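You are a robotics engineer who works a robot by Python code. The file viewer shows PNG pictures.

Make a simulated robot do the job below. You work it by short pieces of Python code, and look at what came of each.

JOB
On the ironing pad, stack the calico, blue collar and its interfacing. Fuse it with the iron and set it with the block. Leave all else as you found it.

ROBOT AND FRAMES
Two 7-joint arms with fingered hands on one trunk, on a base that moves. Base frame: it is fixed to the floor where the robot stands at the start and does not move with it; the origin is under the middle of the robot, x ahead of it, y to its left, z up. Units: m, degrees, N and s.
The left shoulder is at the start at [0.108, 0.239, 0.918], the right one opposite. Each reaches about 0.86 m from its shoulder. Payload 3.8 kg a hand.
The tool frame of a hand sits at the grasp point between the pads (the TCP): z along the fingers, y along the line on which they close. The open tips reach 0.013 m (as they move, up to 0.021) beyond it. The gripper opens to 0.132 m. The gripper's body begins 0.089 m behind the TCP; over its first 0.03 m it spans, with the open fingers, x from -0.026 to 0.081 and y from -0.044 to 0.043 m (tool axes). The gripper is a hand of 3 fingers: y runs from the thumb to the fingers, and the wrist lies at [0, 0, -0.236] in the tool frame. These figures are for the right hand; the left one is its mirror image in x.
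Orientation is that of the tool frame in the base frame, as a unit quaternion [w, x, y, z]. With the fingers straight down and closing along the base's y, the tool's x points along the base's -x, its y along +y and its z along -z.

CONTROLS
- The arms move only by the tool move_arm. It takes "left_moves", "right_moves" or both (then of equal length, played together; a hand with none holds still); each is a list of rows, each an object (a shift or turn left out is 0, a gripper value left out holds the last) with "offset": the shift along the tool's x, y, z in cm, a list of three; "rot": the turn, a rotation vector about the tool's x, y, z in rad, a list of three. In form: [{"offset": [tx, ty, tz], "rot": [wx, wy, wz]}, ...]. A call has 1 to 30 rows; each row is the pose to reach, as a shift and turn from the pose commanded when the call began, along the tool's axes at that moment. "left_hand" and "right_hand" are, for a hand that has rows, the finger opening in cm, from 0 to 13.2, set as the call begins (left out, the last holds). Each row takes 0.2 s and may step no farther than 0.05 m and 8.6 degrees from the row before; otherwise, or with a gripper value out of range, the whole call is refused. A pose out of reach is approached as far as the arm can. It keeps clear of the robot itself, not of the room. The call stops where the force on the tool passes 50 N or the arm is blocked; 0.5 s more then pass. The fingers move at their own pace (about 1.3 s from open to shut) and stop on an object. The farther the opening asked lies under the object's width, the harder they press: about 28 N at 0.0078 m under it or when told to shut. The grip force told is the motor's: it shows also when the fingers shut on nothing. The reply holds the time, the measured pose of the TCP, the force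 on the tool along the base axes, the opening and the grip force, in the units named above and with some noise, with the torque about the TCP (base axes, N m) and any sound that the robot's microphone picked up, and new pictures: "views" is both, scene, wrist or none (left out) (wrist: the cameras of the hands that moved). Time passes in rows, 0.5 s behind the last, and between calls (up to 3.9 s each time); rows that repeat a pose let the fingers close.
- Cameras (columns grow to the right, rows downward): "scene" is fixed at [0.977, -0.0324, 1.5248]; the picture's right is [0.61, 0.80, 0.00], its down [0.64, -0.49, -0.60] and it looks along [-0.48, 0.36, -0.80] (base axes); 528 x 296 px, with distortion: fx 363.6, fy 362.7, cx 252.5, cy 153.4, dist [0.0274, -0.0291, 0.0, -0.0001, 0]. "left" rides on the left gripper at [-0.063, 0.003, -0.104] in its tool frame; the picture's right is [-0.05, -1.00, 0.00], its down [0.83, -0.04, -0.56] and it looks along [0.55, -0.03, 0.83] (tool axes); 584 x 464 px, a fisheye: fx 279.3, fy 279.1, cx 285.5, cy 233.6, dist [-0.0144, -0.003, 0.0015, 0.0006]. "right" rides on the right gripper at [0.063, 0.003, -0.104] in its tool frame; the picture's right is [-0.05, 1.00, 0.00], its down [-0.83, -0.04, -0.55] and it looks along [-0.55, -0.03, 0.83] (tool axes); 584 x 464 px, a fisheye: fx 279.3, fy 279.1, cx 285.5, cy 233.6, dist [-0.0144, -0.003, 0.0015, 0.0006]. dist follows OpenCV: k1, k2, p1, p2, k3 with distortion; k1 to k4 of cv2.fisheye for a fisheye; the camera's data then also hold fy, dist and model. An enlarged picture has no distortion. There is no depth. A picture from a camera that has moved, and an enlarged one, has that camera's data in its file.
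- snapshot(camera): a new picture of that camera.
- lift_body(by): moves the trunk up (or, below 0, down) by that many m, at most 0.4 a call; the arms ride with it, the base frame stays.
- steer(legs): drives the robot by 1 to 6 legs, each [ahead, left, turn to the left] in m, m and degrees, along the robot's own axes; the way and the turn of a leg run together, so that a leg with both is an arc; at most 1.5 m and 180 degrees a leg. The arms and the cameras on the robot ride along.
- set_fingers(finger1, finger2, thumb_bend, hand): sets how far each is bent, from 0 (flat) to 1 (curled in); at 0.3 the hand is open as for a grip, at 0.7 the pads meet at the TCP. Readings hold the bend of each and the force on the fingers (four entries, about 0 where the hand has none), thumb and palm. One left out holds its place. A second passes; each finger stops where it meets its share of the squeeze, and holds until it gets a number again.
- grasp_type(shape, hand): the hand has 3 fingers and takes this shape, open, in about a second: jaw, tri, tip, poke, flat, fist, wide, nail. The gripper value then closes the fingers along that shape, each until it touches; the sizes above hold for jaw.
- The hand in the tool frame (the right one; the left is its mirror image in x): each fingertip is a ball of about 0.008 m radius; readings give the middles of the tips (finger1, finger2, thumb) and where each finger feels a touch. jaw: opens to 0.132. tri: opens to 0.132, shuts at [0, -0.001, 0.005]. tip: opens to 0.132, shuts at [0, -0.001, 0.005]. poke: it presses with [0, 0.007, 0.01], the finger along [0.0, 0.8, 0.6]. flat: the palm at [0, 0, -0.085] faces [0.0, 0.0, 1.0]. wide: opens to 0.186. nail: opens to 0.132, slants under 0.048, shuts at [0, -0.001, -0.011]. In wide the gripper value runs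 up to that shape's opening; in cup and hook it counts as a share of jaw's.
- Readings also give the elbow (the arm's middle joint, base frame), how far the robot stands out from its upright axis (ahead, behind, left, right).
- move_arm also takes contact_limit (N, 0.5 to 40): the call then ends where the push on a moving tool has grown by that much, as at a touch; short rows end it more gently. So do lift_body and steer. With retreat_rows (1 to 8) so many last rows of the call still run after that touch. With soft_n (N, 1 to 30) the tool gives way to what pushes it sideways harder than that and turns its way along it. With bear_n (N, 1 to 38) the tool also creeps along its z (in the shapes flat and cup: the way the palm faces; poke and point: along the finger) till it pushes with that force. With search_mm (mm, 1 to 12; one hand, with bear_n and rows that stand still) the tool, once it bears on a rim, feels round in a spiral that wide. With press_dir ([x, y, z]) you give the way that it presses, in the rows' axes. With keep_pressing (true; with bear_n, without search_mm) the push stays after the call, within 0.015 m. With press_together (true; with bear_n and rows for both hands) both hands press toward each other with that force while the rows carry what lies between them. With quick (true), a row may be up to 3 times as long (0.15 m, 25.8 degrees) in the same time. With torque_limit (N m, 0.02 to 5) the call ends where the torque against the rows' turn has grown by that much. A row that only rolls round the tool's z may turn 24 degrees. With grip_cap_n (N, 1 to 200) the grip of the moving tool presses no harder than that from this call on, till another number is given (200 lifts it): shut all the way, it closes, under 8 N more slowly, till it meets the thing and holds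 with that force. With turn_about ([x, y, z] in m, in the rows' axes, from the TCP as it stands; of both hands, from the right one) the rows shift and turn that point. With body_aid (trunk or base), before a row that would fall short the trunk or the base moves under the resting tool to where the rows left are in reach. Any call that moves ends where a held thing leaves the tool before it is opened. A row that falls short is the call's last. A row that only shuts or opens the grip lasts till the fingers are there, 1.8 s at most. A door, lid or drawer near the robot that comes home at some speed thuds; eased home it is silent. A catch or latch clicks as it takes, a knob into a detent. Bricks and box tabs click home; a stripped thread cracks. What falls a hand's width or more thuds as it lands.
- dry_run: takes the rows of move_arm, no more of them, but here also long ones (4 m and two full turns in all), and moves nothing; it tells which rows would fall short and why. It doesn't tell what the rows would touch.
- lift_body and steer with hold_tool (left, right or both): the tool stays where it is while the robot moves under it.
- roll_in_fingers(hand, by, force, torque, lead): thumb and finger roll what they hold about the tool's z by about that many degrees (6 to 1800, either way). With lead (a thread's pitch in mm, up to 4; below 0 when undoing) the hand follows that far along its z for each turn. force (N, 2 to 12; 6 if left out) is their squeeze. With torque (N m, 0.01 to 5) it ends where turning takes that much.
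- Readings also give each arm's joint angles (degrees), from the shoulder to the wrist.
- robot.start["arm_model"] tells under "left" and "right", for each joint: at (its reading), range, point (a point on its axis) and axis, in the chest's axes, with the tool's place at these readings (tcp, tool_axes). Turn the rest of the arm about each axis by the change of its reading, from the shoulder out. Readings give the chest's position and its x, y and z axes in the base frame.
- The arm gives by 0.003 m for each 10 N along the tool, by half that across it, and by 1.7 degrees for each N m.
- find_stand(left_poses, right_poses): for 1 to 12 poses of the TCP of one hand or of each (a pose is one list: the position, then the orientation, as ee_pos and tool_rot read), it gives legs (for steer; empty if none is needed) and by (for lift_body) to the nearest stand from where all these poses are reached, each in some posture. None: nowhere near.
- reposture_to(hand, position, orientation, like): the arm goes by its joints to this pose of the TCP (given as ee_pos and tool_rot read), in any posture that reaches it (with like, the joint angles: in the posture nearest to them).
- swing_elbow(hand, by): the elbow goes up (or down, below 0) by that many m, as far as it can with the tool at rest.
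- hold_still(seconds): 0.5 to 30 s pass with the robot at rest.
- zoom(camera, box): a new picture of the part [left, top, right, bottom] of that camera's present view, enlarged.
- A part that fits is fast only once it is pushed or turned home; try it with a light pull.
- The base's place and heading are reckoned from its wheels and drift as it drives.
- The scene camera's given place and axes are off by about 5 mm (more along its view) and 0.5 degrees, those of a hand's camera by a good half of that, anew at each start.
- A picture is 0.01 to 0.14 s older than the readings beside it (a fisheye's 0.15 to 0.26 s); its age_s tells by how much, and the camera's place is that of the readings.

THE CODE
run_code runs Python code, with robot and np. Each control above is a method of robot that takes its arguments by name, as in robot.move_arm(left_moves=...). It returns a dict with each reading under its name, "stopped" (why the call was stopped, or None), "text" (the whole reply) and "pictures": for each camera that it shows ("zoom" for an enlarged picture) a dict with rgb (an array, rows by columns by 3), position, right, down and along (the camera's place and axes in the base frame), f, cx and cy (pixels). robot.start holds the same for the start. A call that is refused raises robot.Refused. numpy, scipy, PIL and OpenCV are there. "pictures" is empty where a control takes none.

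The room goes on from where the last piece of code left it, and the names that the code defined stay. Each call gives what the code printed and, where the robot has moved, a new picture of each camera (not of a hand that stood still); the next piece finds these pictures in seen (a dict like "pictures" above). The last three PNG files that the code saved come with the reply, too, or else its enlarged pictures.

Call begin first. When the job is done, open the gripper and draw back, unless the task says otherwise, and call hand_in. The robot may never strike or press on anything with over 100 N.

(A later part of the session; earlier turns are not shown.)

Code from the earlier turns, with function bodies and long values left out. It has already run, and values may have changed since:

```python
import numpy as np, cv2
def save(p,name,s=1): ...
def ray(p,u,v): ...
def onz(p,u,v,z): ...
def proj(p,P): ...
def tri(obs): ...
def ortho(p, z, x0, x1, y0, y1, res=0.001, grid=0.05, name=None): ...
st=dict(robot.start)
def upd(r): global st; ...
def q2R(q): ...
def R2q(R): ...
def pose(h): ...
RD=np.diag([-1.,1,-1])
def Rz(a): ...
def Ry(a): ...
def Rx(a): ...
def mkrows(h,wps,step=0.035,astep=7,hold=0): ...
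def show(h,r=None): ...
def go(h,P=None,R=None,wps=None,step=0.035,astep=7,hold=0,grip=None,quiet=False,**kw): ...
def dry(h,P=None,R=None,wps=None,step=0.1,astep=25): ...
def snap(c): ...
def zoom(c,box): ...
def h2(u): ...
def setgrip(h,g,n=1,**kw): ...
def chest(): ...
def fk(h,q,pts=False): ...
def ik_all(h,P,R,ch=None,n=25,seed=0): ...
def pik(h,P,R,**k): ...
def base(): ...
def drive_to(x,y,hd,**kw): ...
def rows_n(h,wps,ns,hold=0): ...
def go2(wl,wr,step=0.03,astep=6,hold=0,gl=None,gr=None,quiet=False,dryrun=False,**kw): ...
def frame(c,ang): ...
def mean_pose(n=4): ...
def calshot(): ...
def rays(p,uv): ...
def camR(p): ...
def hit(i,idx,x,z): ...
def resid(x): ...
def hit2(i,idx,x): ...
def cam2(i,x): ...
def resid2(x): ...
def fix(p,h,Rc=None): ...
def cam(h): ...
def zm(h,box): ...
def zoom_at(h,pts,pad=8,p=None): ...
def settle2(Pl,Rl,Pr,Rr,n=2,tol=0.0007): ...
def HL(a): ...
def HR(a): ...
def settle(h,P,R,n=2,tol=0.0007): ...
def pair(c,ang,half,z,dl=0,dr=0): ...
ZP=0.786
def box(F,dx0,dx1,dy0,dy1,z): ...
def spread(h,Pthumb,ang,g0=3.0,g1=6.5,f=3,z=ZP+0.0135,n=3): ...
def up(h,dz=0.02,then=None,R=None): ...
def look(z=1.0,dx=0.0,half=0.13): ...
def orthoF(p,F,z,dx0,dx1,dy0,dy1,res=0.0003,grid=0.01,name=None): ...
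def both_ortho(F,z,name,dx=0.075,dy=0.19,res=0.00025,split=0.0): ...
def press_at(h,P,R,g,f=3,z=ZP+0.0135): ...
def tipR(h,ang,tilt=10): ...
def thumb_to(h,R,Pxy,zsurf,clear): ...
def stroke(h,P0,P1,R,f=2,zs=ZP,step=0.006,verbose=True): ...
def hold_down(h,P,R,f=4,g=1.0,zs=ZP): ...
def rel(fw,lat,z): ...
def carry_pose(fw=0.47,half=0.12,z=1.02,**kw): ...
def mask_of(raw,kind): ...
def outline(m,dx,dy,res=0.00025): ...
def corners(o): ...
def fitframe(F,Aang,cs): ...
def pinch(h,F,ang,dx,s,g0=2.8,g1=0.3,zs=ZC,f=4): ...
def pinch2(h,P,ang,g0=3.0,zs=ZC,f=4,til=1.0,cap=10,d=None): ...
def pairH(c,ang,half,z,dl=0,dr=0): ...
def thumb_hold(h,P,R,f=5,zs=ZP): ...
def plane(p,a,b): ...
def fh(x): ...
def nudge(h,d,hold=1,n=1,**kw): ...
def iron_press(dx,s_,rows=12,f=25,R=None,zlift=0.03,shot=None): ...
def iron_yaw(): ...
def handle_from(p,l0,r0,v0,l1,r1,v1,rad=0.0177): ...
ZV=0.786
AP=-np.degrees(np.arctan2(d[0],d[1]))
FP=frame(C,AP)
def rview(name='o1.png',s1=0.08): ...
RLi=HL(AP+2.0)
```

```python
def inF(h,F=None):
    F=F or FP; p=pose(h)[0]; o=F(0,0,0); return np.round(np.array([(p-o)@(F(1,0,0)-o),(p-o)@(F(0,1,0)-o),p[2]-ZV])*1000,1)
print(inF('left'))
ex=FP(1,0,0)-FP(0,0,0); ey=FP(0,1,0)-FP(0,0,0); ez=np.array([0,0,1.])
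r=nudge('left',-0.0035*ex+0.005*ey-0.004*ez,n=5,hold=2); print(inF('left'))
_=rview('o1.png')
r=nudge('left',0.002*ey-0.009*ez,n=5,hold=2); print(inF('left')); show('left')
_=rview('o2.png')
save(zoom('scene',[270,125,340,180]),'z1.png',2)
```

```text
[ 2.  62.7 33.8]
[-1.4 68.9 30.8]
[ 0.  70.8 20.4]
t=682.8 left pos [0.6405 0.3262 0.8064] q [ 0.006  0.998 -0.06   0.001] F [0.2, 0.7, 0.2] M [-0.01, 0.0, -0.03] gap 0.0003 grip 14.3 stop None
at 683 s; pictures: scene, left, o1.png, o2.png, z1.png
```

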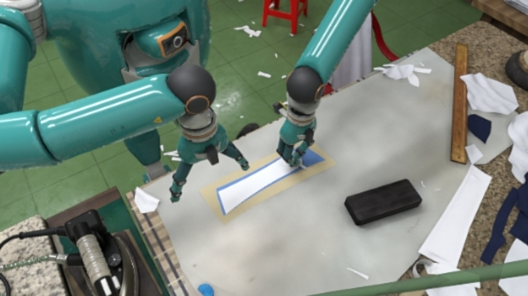

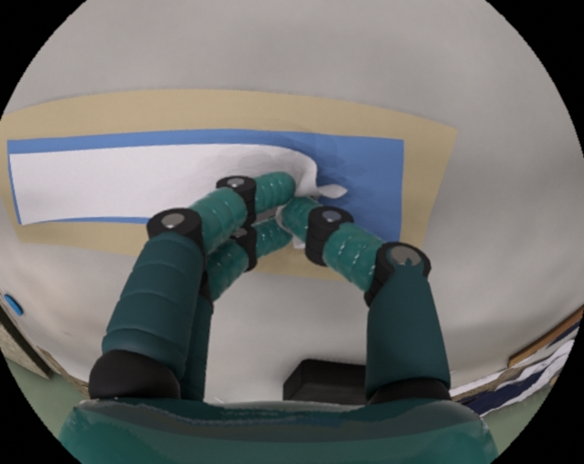

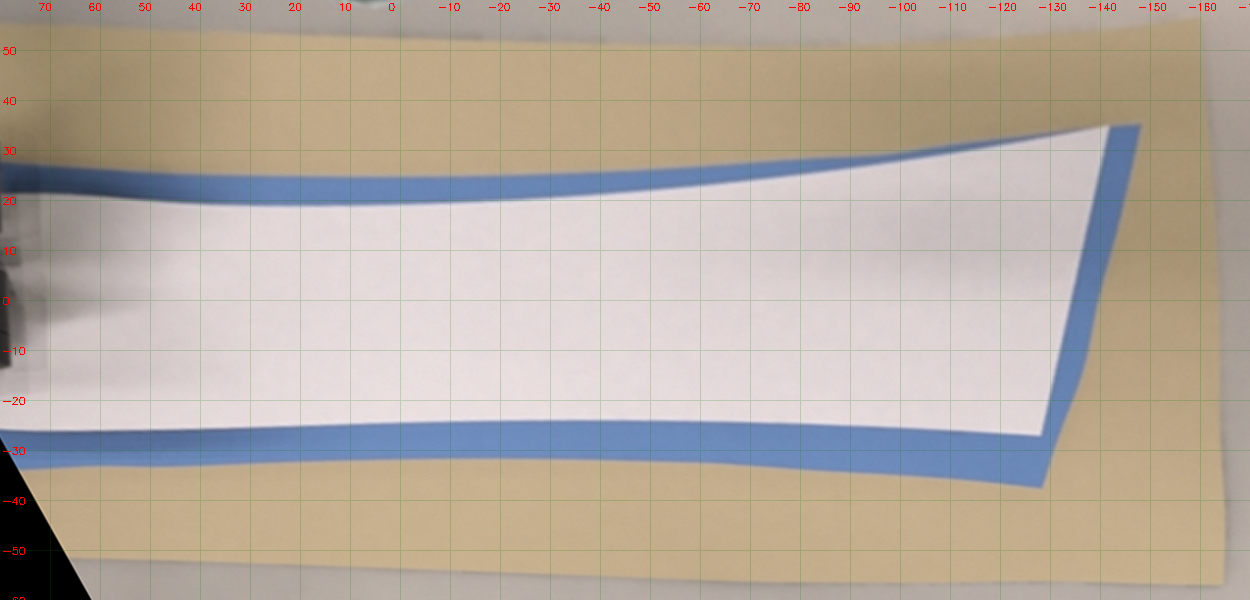

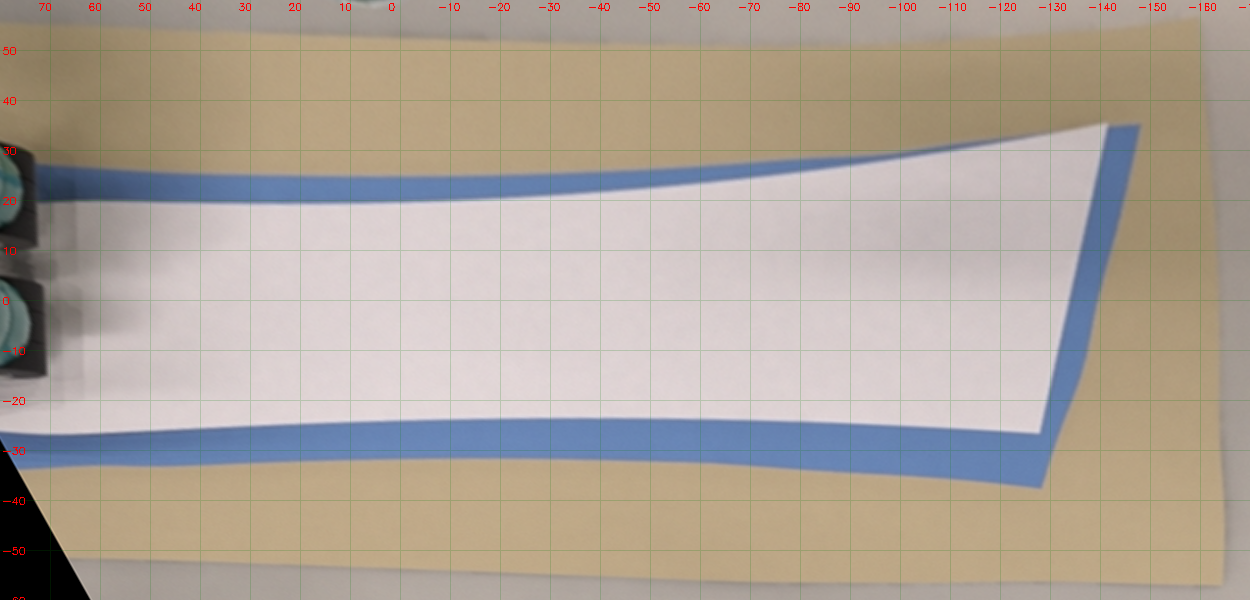

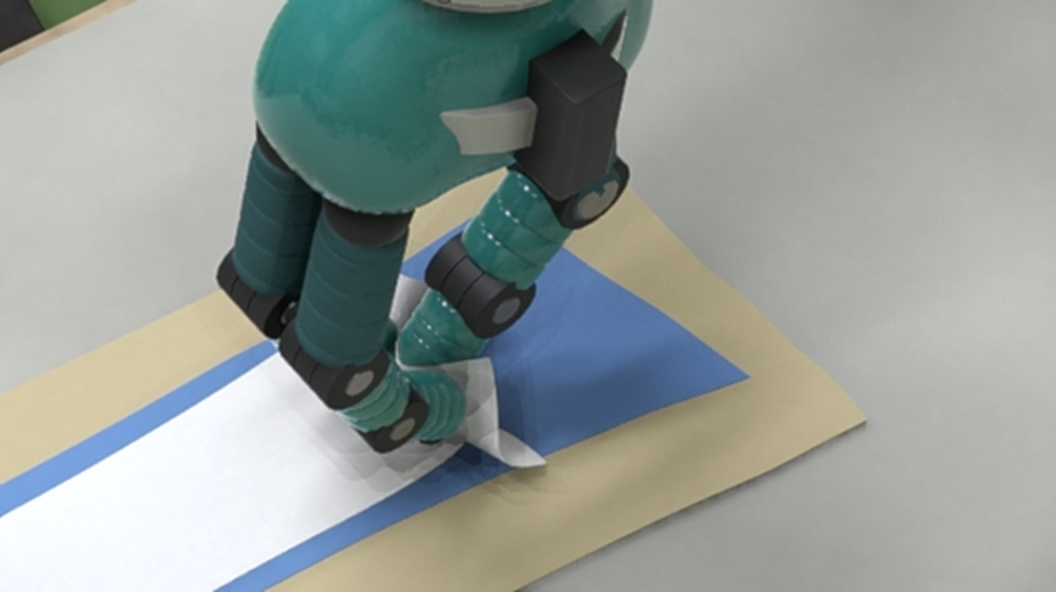

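```python
def margins(raw,dx1,dy1,res,ss):
    r=cv2.GaussianBlur(raw,(0,0),1).astype(float); R_,G_,B_=r[...,0],r[...,1],r[...,2]
    blue=(B_-R_)>0.17*B_
    out=[]
    for s_ in ss:
        c=int(round((dy1-s_)/res)); col=blue[:,c-2:c+3].mean(1)>0.5; x=dx1-np.arange(len(col))*res
        out.append((int(s_*1000),round(float(col[x>0].sum()*res*1000),1),round(float(col[x<0].sum()*res*1000),1)))
    return out
def endm(raw,dx1,dy1,res,side):
    r=cv2.GaussianBlur(raw,(0,0),1).astype(float); blue=(r[...,2]-r[...,0])>0.17*r[...,2]; y=dy1-np.arange(raw.shape[1])*res
    return [round(float(blue[int((dx1-x)/res)][y*side>0.1].sum()*res*1000),1) for x in(0.018,0,-0.018)]
def rmeas(name='o1.png'):
    raw=rview(name); print('(s, far, near)',margins(raw,0.06,0.08,0.0002,[0.04,0,-0.06,-0.115]),'end',endm(raw,0.06,0.08,0.0002,-1)); return raw
def yaw_by(h,deg,d=(0,0,0),n=4):
    R=pose(h)[1]; d=np.array(d,float)
    rows=[{'offset':[float(v) for v in R.T@d*100*(i+1)/n],'rot':[float(v) for v in R.T@np.array([0,0,np.radians(deg)*(i+1)/n])]} for i in range(n)]; rows+=[rows[-1]]*2
    return upd(robot.move_arm(**{h+'_moves':rows}))
_=rmeas()
yaw_by('left',-2.0,-0.0005*ex+0.0005*ey); print(inF('left')); _=rmeas()
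```

```text
(s, far, near) [(40, 5.6, 7.0), (0, 5.0, 7.4), (-60, 3.0, 8.4), (-115, 0.0, 10.0)] end [6.2, 5.4, 5.0]
[-1.9 71.1 21.1]
(s, far, near) [(40, 5.8, 7.0), (0, 5.2, 7.0), (-60, 3.2, 8.2), (-115, 0.0, 9.8)] end [7.0, 6.2, 6.0]
at 684 s; pictures: scene, o1.png
```

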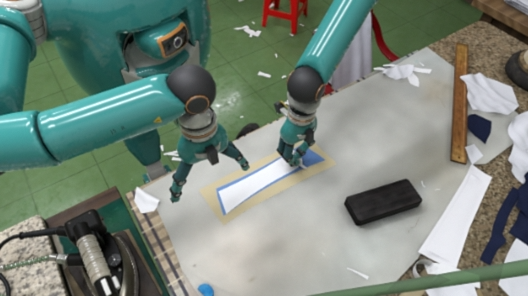

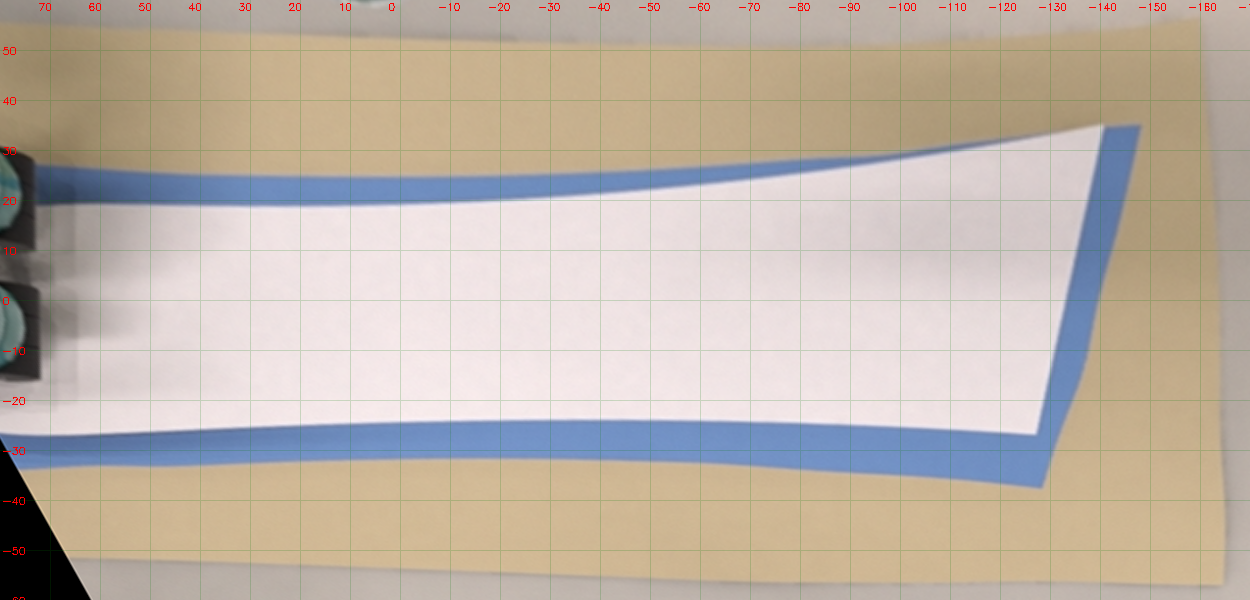

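```python
for i in range(4):
    yaw_by('left',-1.5); print(inF('left'),st['left_tool_rot']); raw=rmeas()
    m=margins(raw,0.06,0.08,0.0002,[-0.115])[0]
    if m[2]-m[1]<2.5: break
```

```text
[-2.  71.  21.2] [0.005, 0.996, -0.089, 0.001]
(s, far, near) [(40, 6.0, 6.8), (0, 5.4, 7.0), (-60, 3.4, 8.0), (-115, 0.4, 9.6)] end [7.0, 6.2, 5.8]
[-1.9 69.9 21.7] [0.006, 0.995, -0.103, 0.001]
(s, far, near) [(40, 6.4, 6.4), (0, 7.0, 5.6), (-60, 6.8, 4.8), (-115, 6.0, 5.2)] end [3.6, 3.4, 3.4]
at 687 s; pictures: scene, left, o1.png
```

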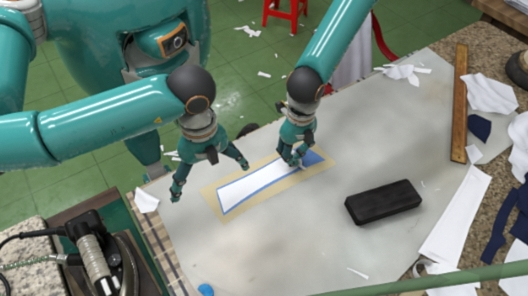

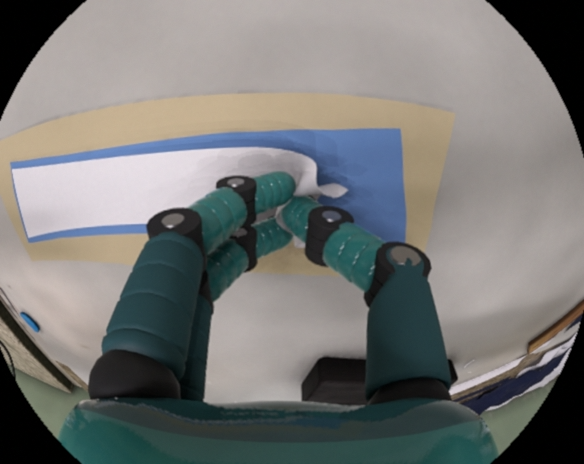

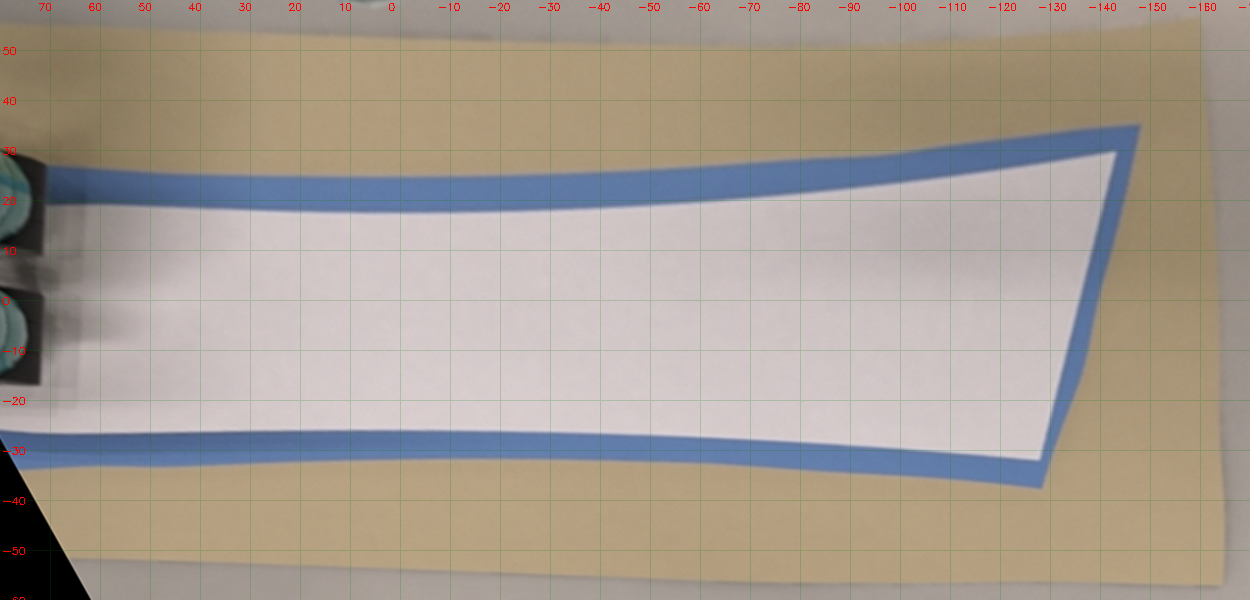

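```python
yaw_by('left',1.8)
r=nudge('left',0.0025*ey,n=3,hold=2); print(inF('left')); raw=rmeas()
```

```text
[-1.3 73.4 23.3]
(s, far, near) [(40, 7.0, 6.0), (0, 7.4, 5.2), (-60, 6.8, 4.4), (-115, 6.0, 4.4)] end [6.8, 6.6, 6.6]
at 689 s; pictures: scene, left, o1.png
```

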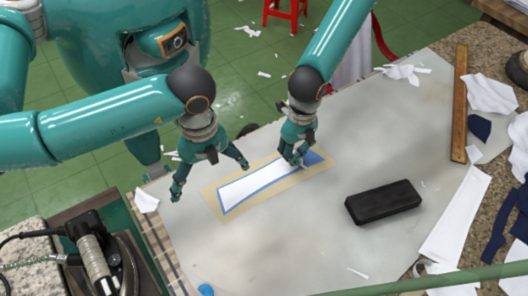

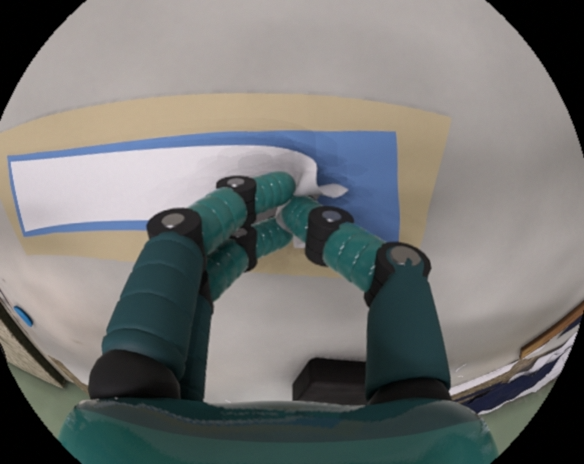

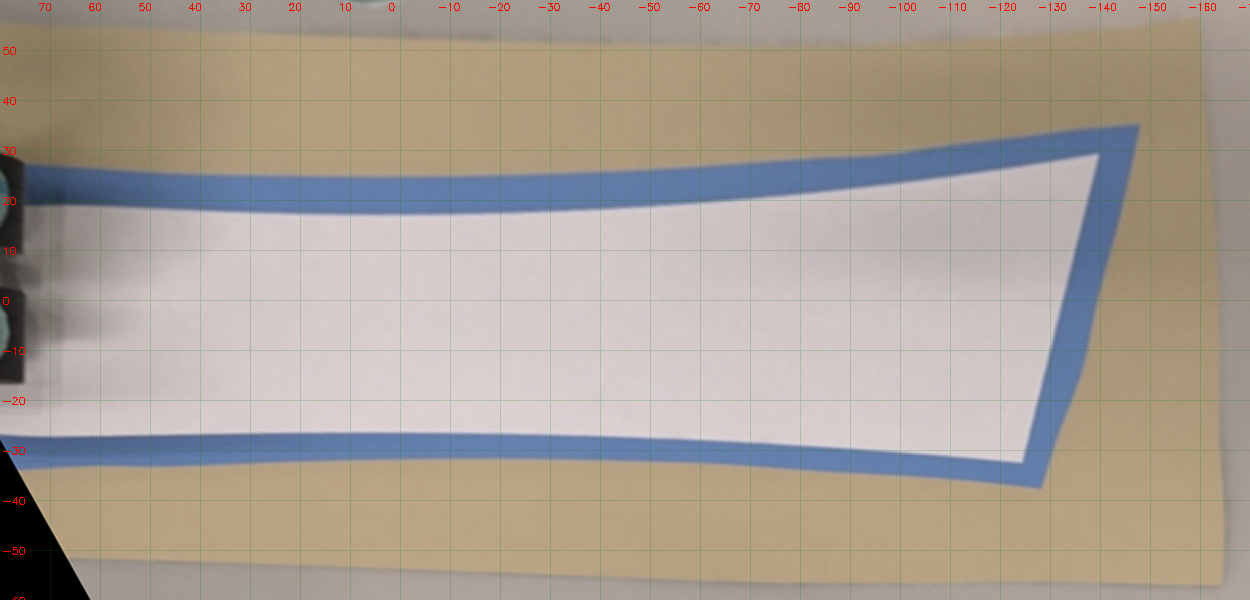

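```python
ZS=ZP+0.0015
go('right',FP(-0.003,-0.085,0.88),Rz(AP)@RD,quiet=True,grip=1.0,hold=6)
hold_down('right',FP(-0.003,-0.072,0),Rz(AP)@RD,f=8,zs=ZS)
r=nudge('left',-0.005*ez,n=3,hold=1); print(inF('left'))
rows=[{'offset':[0,-0.9,0]}]+[{'offset':[0,-1.8,0]}]*3
r=upd(robot.move_arm(left_moves=rows,left_hand=3.2,grip_cap_n=200)); show('left',r)
up('left',0.04)
go('left',FP(0.02,0.13,0.90),HL(AP),quiet=True,hold=2,grip=8)
def lview(name='o1.png',s0=-0.04):
    zl=zoom_at('left',box(FP,-0.05,0.05,s0+0.03,0.17,ZV),pad=3); return orthoF(zl,FP,ZV,-0.06,0.06,s0,0.17,0.0002,name=name)[1]
_=lview()
save(zoom('scene',[270,125,340,180]),'z1.png',2)
```

```text
t=696.0 right pos [0.6153 0.1854 0.8008] q [0.001 0.078 0.997 0.003] F [-0.8, 0.0, 8.2] M [-0.04, -0.04, 0.0] gap 0.01 grip 0.1 stop None
[-1.  72.6 17.2]
t=697.8 left pos [0.6427 0.346  0.8032] q [ 0.007  0.996 -0.089  0.001] F [0.0, 0.4, 0.6] M [0.0, 0.03, 0.02] gap 0.0324 grip 0.0 stop None
at 701 s; pictures: scene, right, left, o1.png, z1.png
```

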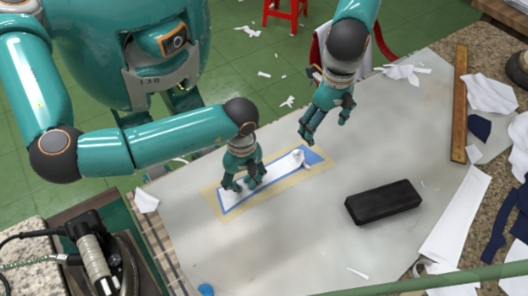

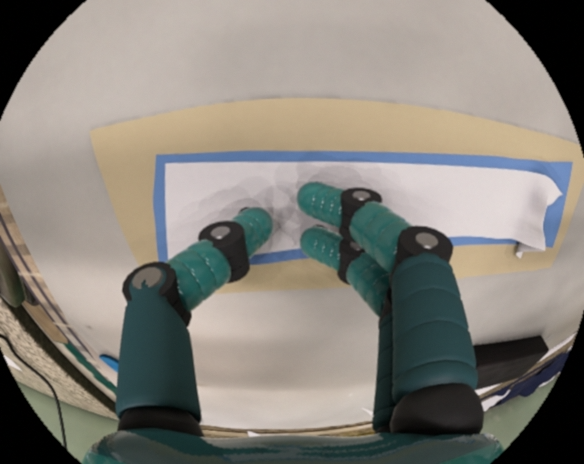

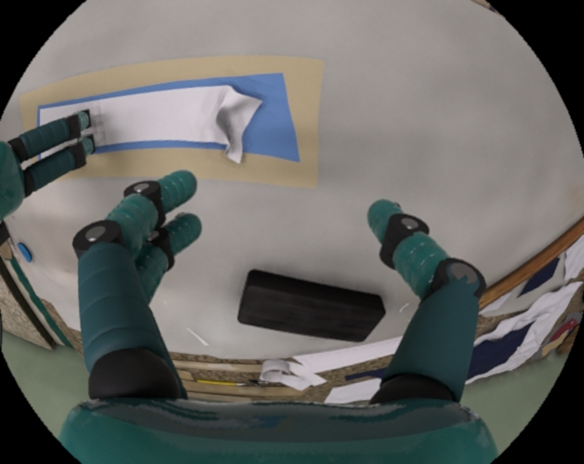

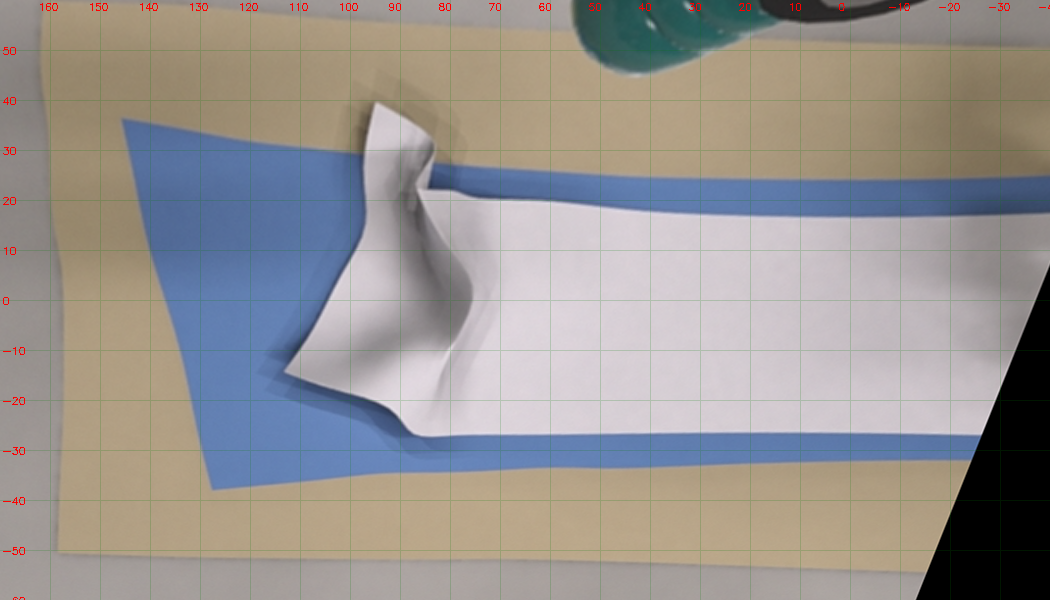

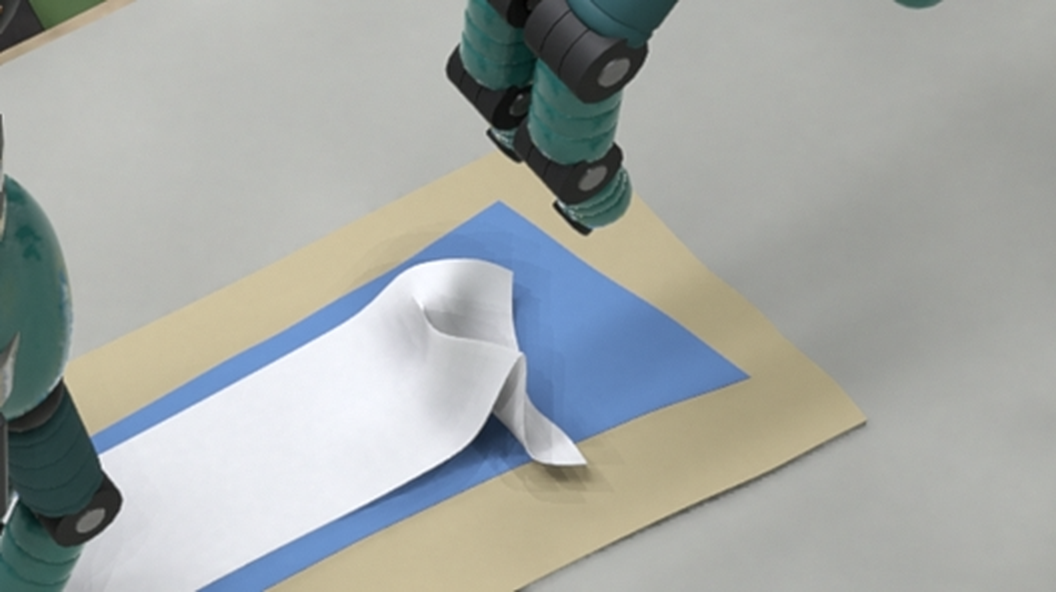

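```python
print(pose('left')); print(pose('right'))
```

```text
(array([0.6718, 0.3828, 0.9002]), array([[ 0.98782538, -0.15549843, -0.00461148],
       [-0.15553043, -0.98780138, -0.00766313],
       [-0.00336362,  0.00828706, -0.99996   ]]))
(array([0.6154, 0.1854, 0.8009]), array([[-0.98782529,  0.15550352,  0.00445553],
       [ 0.15552751,  0.98781529,  0.0056694 ],
       [-0.00351963,  0.00629333, -0.999974  ]]))
at 701 s; pictures: none, as the robot has not moved
```

```python
raw=lview('o1.png')
save(snap('left'),'l.png',2) if False else None
p=zoom('scene',[150,100,400,270]); save(p,'s.png',2)
```

```text
at 701 s; pictures: o1.png, s.png
```

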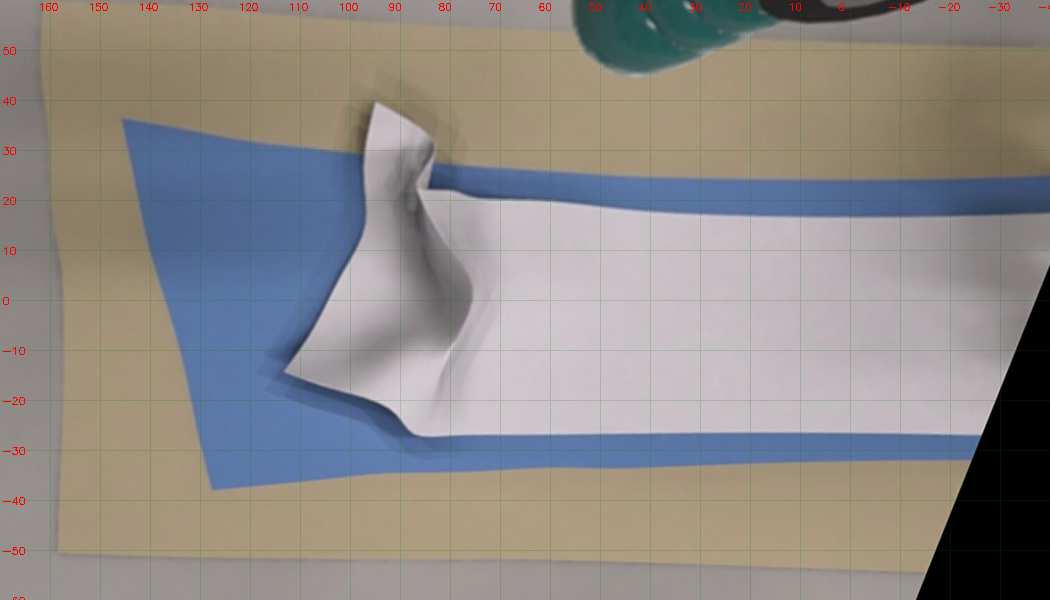

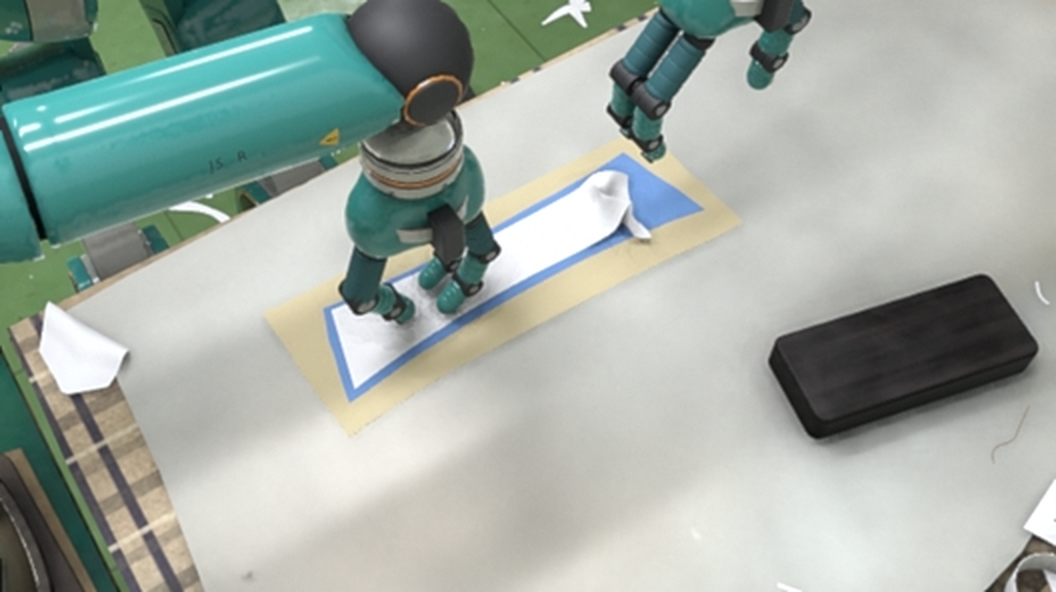

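```python
setgrip('left',2.0,n=4)
stroke('left',FP(0.004,0.097,0),FP(-0.006,0.128,0),tipR('left',AP),f=2,zs=ZS,step=0.005)
go('left',FP(0.02,0.13,0.90),HL(AP),grip=8,hold=4,quiet=True)
raw=lview('o1.png'); p=zoom('scene',[150,100,400,270]); save(p,'s.png',2)
```

```text
t=707.1 left pos [0.6449 0.3341 0.8053] q [ 0.089  0.993 -0.078 -0.007] F [-0.5, -0.1, 0.3] M [-0.05, -0.01, 0.04] gap 0.0193 grip 0.1 stop None
t=709.1 left pos [0.6418 0.3668 0.8034] q [ 0.088  0.993 -0.079 -0.007] F [-0.3, -1.7, 3.4] M [0.07, 0.0, 0.0] gap 0.0196 grip 0.0 stop None
at 712 s; pictures: scene, o1.png, s.png
```

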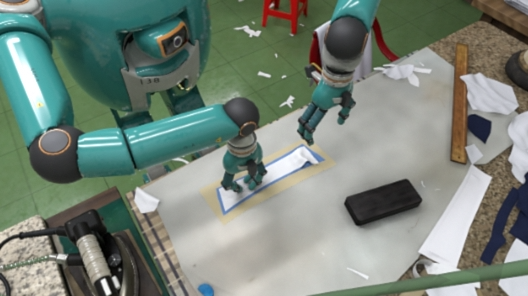

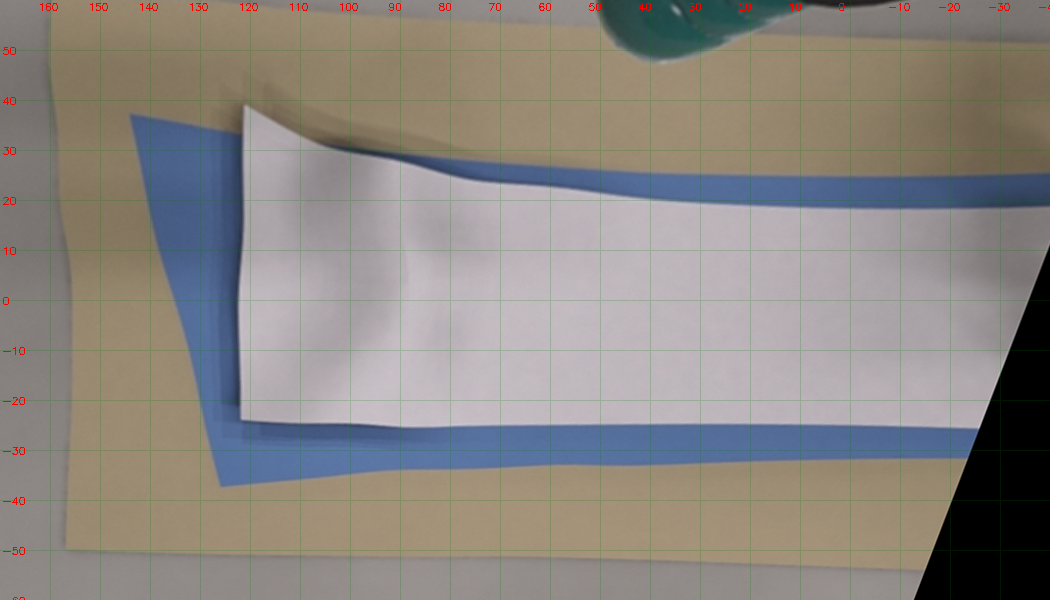

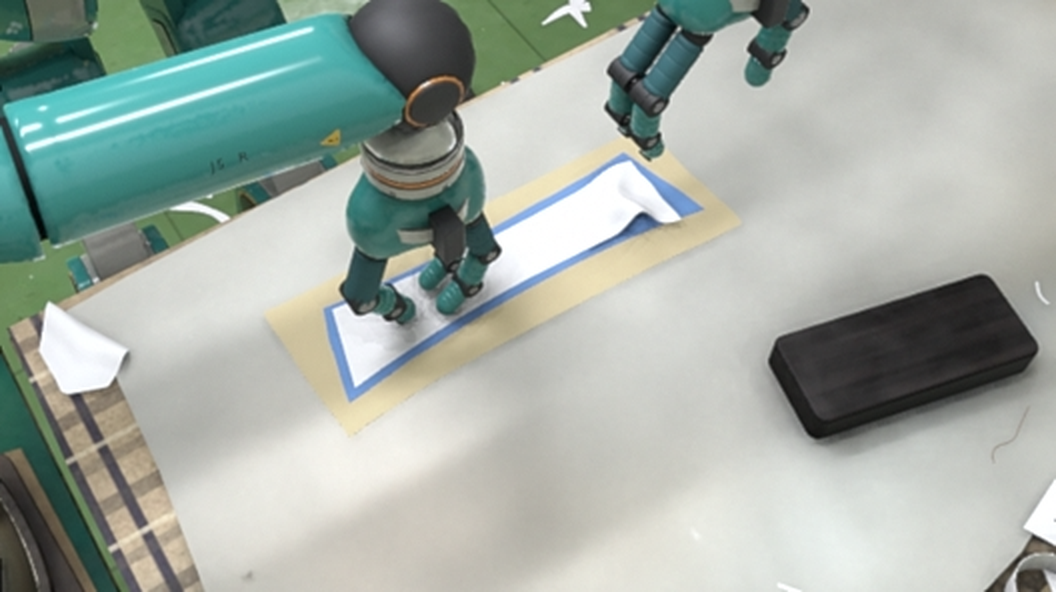

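```python
def stroke2(h,P0,P1,R,f=2,zs=ZS,step=0.004,rows=10,dz0=0.003,hold=2):
    a=thumb_to(h,R,P0,zs,dz0)
    go(h,a+[0,0,0.025],R,quiet=True); go(h,a,R,quiet=True,hold=1,step=0.008); settle(h,a,R,n=1)
    pd=[float(v) for v in R.T@np.array([0,0,-1.])]
    r=upd(robot.move_arm(**{h+'_moves':[{}]*rows},bear_n=f,press_dir=pd)); show(h,r)
    p,Rn=pose(h); d=np.array([P1[0]-P0[0],P1[1]-P0[1],0])
    r=go(h,p+d,Rn,step=step,bear_n=f,press_dir=pd,hold=hold)
    up(h,0.025)
setgrip('left',2.0,n=4)
stroke2('left',FP(0.021,0.114,0),FP(0.013,0.132,0),tipR('left',AP),f=1.5,rows=6)
go('left',FP(0.02,0.13,0.90),HL(AP),grip=8,hold=4,quiet=True)
raw=lview('o1.png'); p=zoom('scene',[250,120,370,210]); save(p,'s.png',2)
```

```text
t=718.7 left pos [0.6639 0.3487 0.8027] q [ 0.086  0.993 -0.075 -0.008] F [0.0, 0.5, 1.2] M [0.05, -0.01, -0.01] gap 0.0192 grip 0.0 stop None
t=720.5 left pos [0.6591 0.3645 0.8026] q [ 0.087  0.993 -0.075 -0.008] F [-0.4, -1.8, 1.6] M [0.0, 0.01, 0.01] gap 0.0197 grip 0.2 stop None
at 723 s; pictures: scene, left, o1.png, s.png
```

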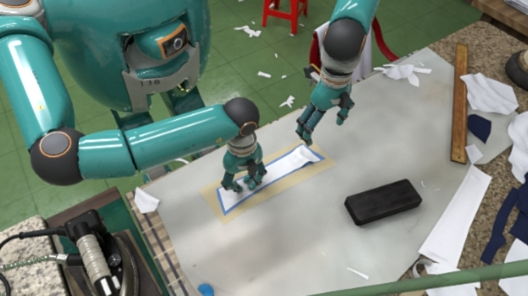

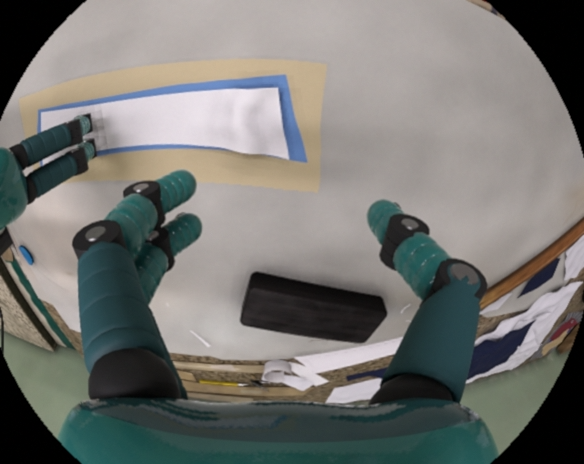

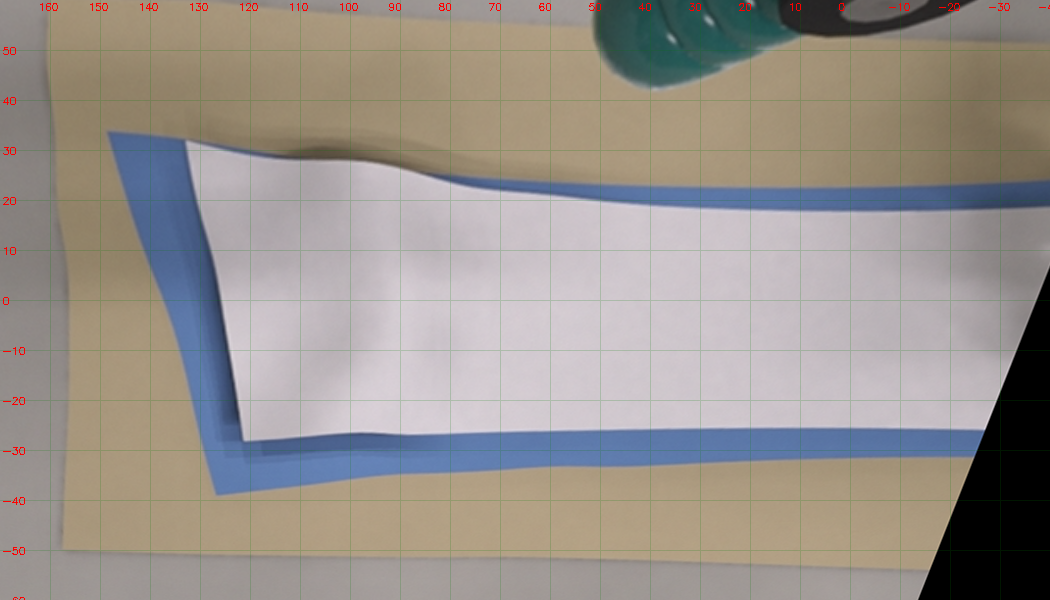

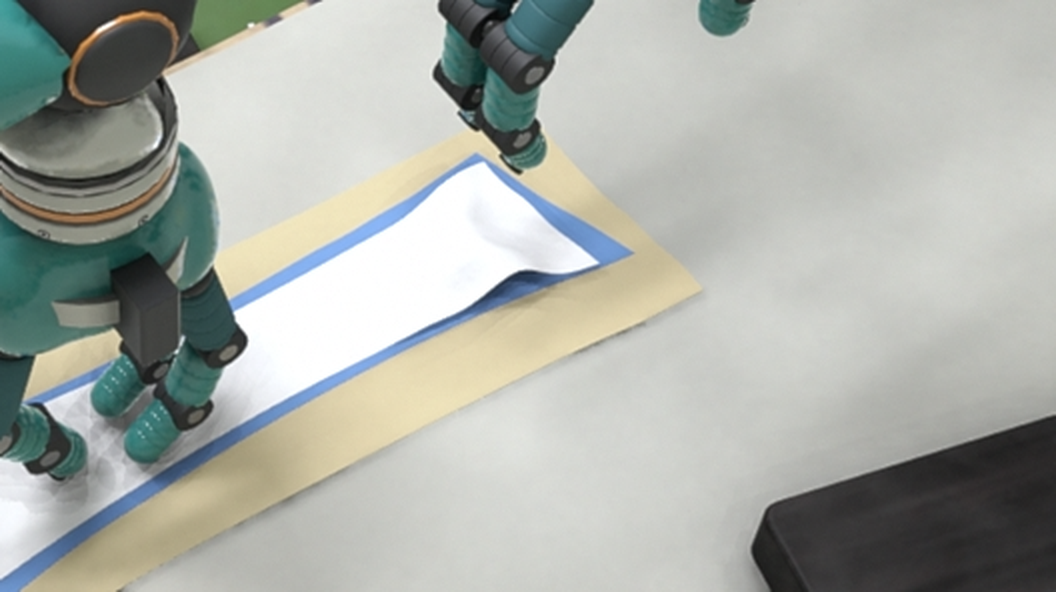

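```python
go('left',FP(0.088,0.11,0.93),HL(AP),grip=13,hold=5,quiet=True)
raw=lview('o1.png'); print(margins(raw,0.06,0.17,0.0002,[0.12,0.11,0.1,0.08,0.06,0.04,0.02,0.0]))
go('left',FP(0.033,0.11,0.93),HL(AP),grip=13,hold=5,quiet=True)
raw=lview('o2.png'); print(margins(raw,0.06,0.17,0.0002,[0.12,0.11,0.1,0.08,0.06,0.04,0.02,0.0]))
```

```text
[(120, 1.6, 7.6), (110, 2.4, 6.4), (100, 3.2, 6.0), (80, 3.0, 7.4), (60, 3.4, 6.8), (40, 4.0, 7.0), (20, 4.4, 6.6), (0, 5.0, 5.8)]
[(120, 1.0, 9.6), (110, 0.4, 9.2), (100, 0.0, 8.6), (80, 1.8, 7.6), (60, 2.8, 7.0), (40, 3.8, 7.4), (20, 4.4, 6.6), (0, 4.8, 6.0)]
at 727 s; pictures: scene, left, o1.png, o2.png
```

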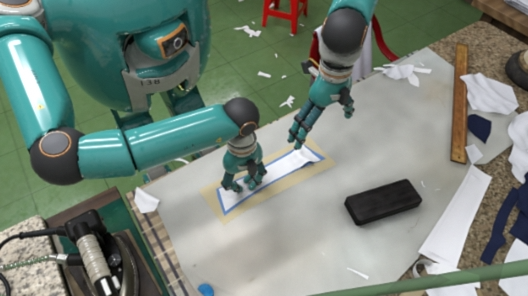

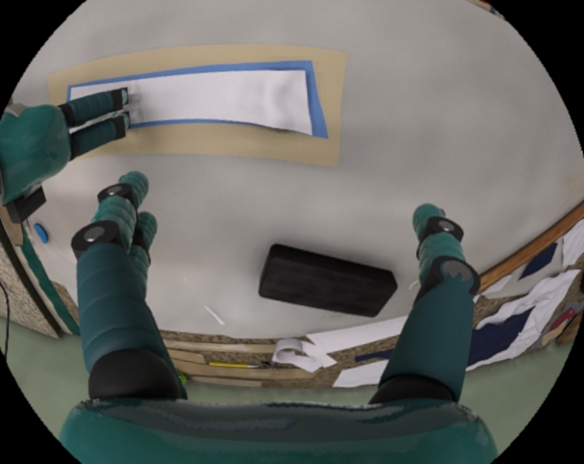

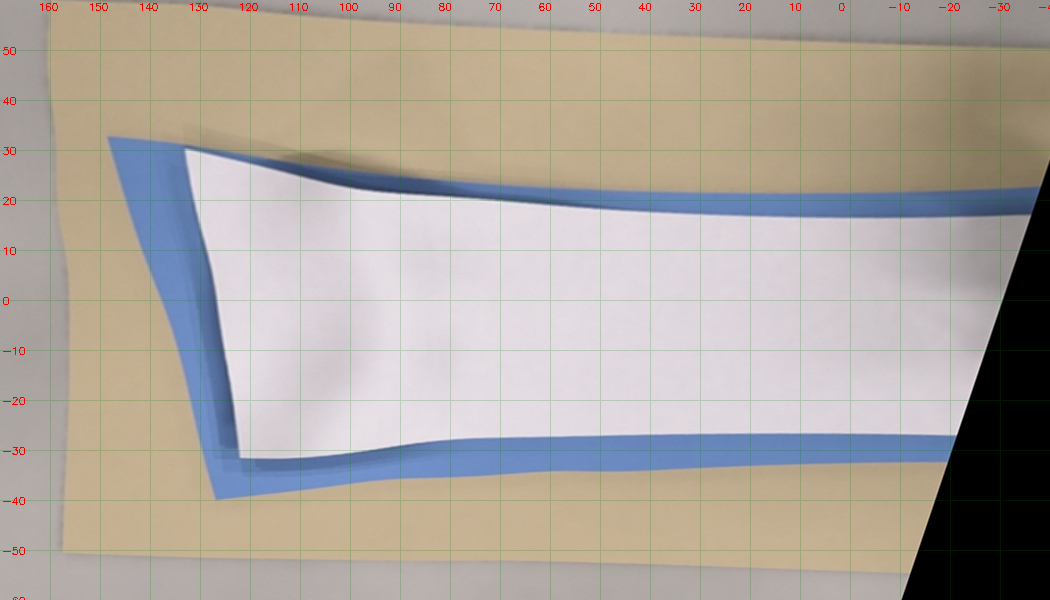

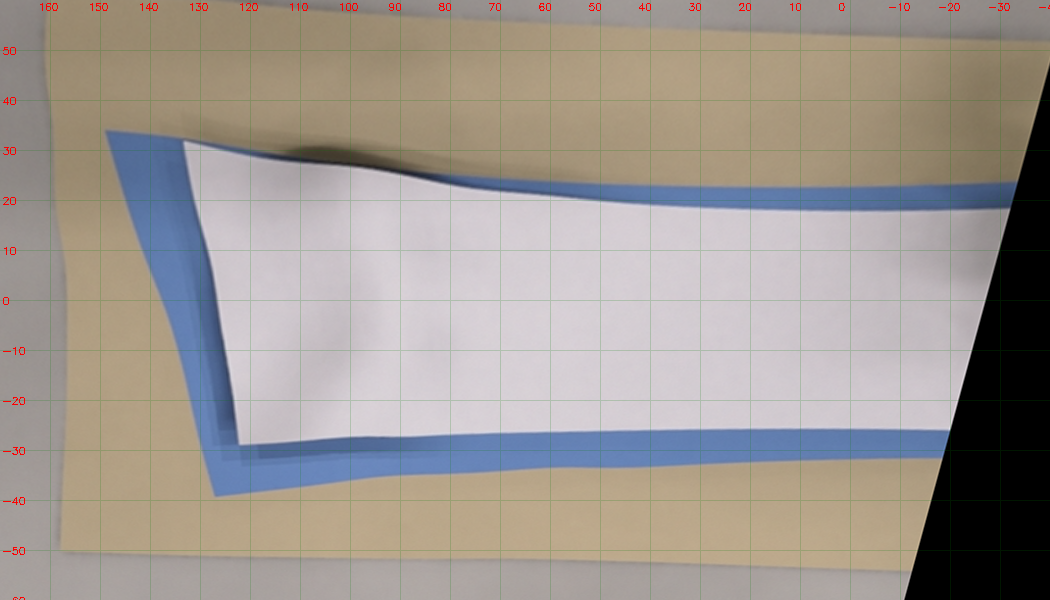

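```python
def light_drag(h,P0,P1,R,clear=0.002,zs=ZS):
    a=thumb_to(h,R,P0,zs,clear)
    go(h,a+[0,0,0.028],R,quiet=True); go(h,a,R,quiet=True,hold=1,step=0.006); settle(h,a,R,n=1)
    d=np.array([P1[0]-P0[0],P1[1]-P0[1],0])
    r=nudge(h,d,hold=3,n=4); show(h,r)
    up(h,0.028)
def lcheck(name='o1.png'):
    go('left',FP(0.088,0.11,0.93),HL(AP),grip=13,hold=5,quiet=True)
    raw=lview(name); print(margins(raw,0.06,0.17,0.0002,[0.12,0.11,0.1,0.08,0.06,0.04,0.02,0.0]))
setgrip('left',2.0,n=5)
light_drag('left',FP(0.005,0.100,0),FP(-0.001,0.104,0),tipR('left',AP),clear=0.0015)
lcheck(); p=zoom('scene',[250,120,370,210]); save(p,'s.png',2)
```

```text
t=735.1 left pos [0.6419 0.3416 0.8057] q [ 0.088  0.993 -0.078 -0.008] F [-0.2, -0.6, -0.4] M [-0.01, 0.01, 0.0] gap 0.0211 grip 0.1 stop None
[(120, 1.8, 7.4), (110, 2.4, 6.6), (100, 3.2, 6.2), (80, 2.8, 7.4), (60, 3.2, 7.0), (40, 4.0, 7.2), (20, 4.6, 6.4), (0, 5.0, 5.8)]
at 738 s; pictures: scene, left, o1.png, s.png
```

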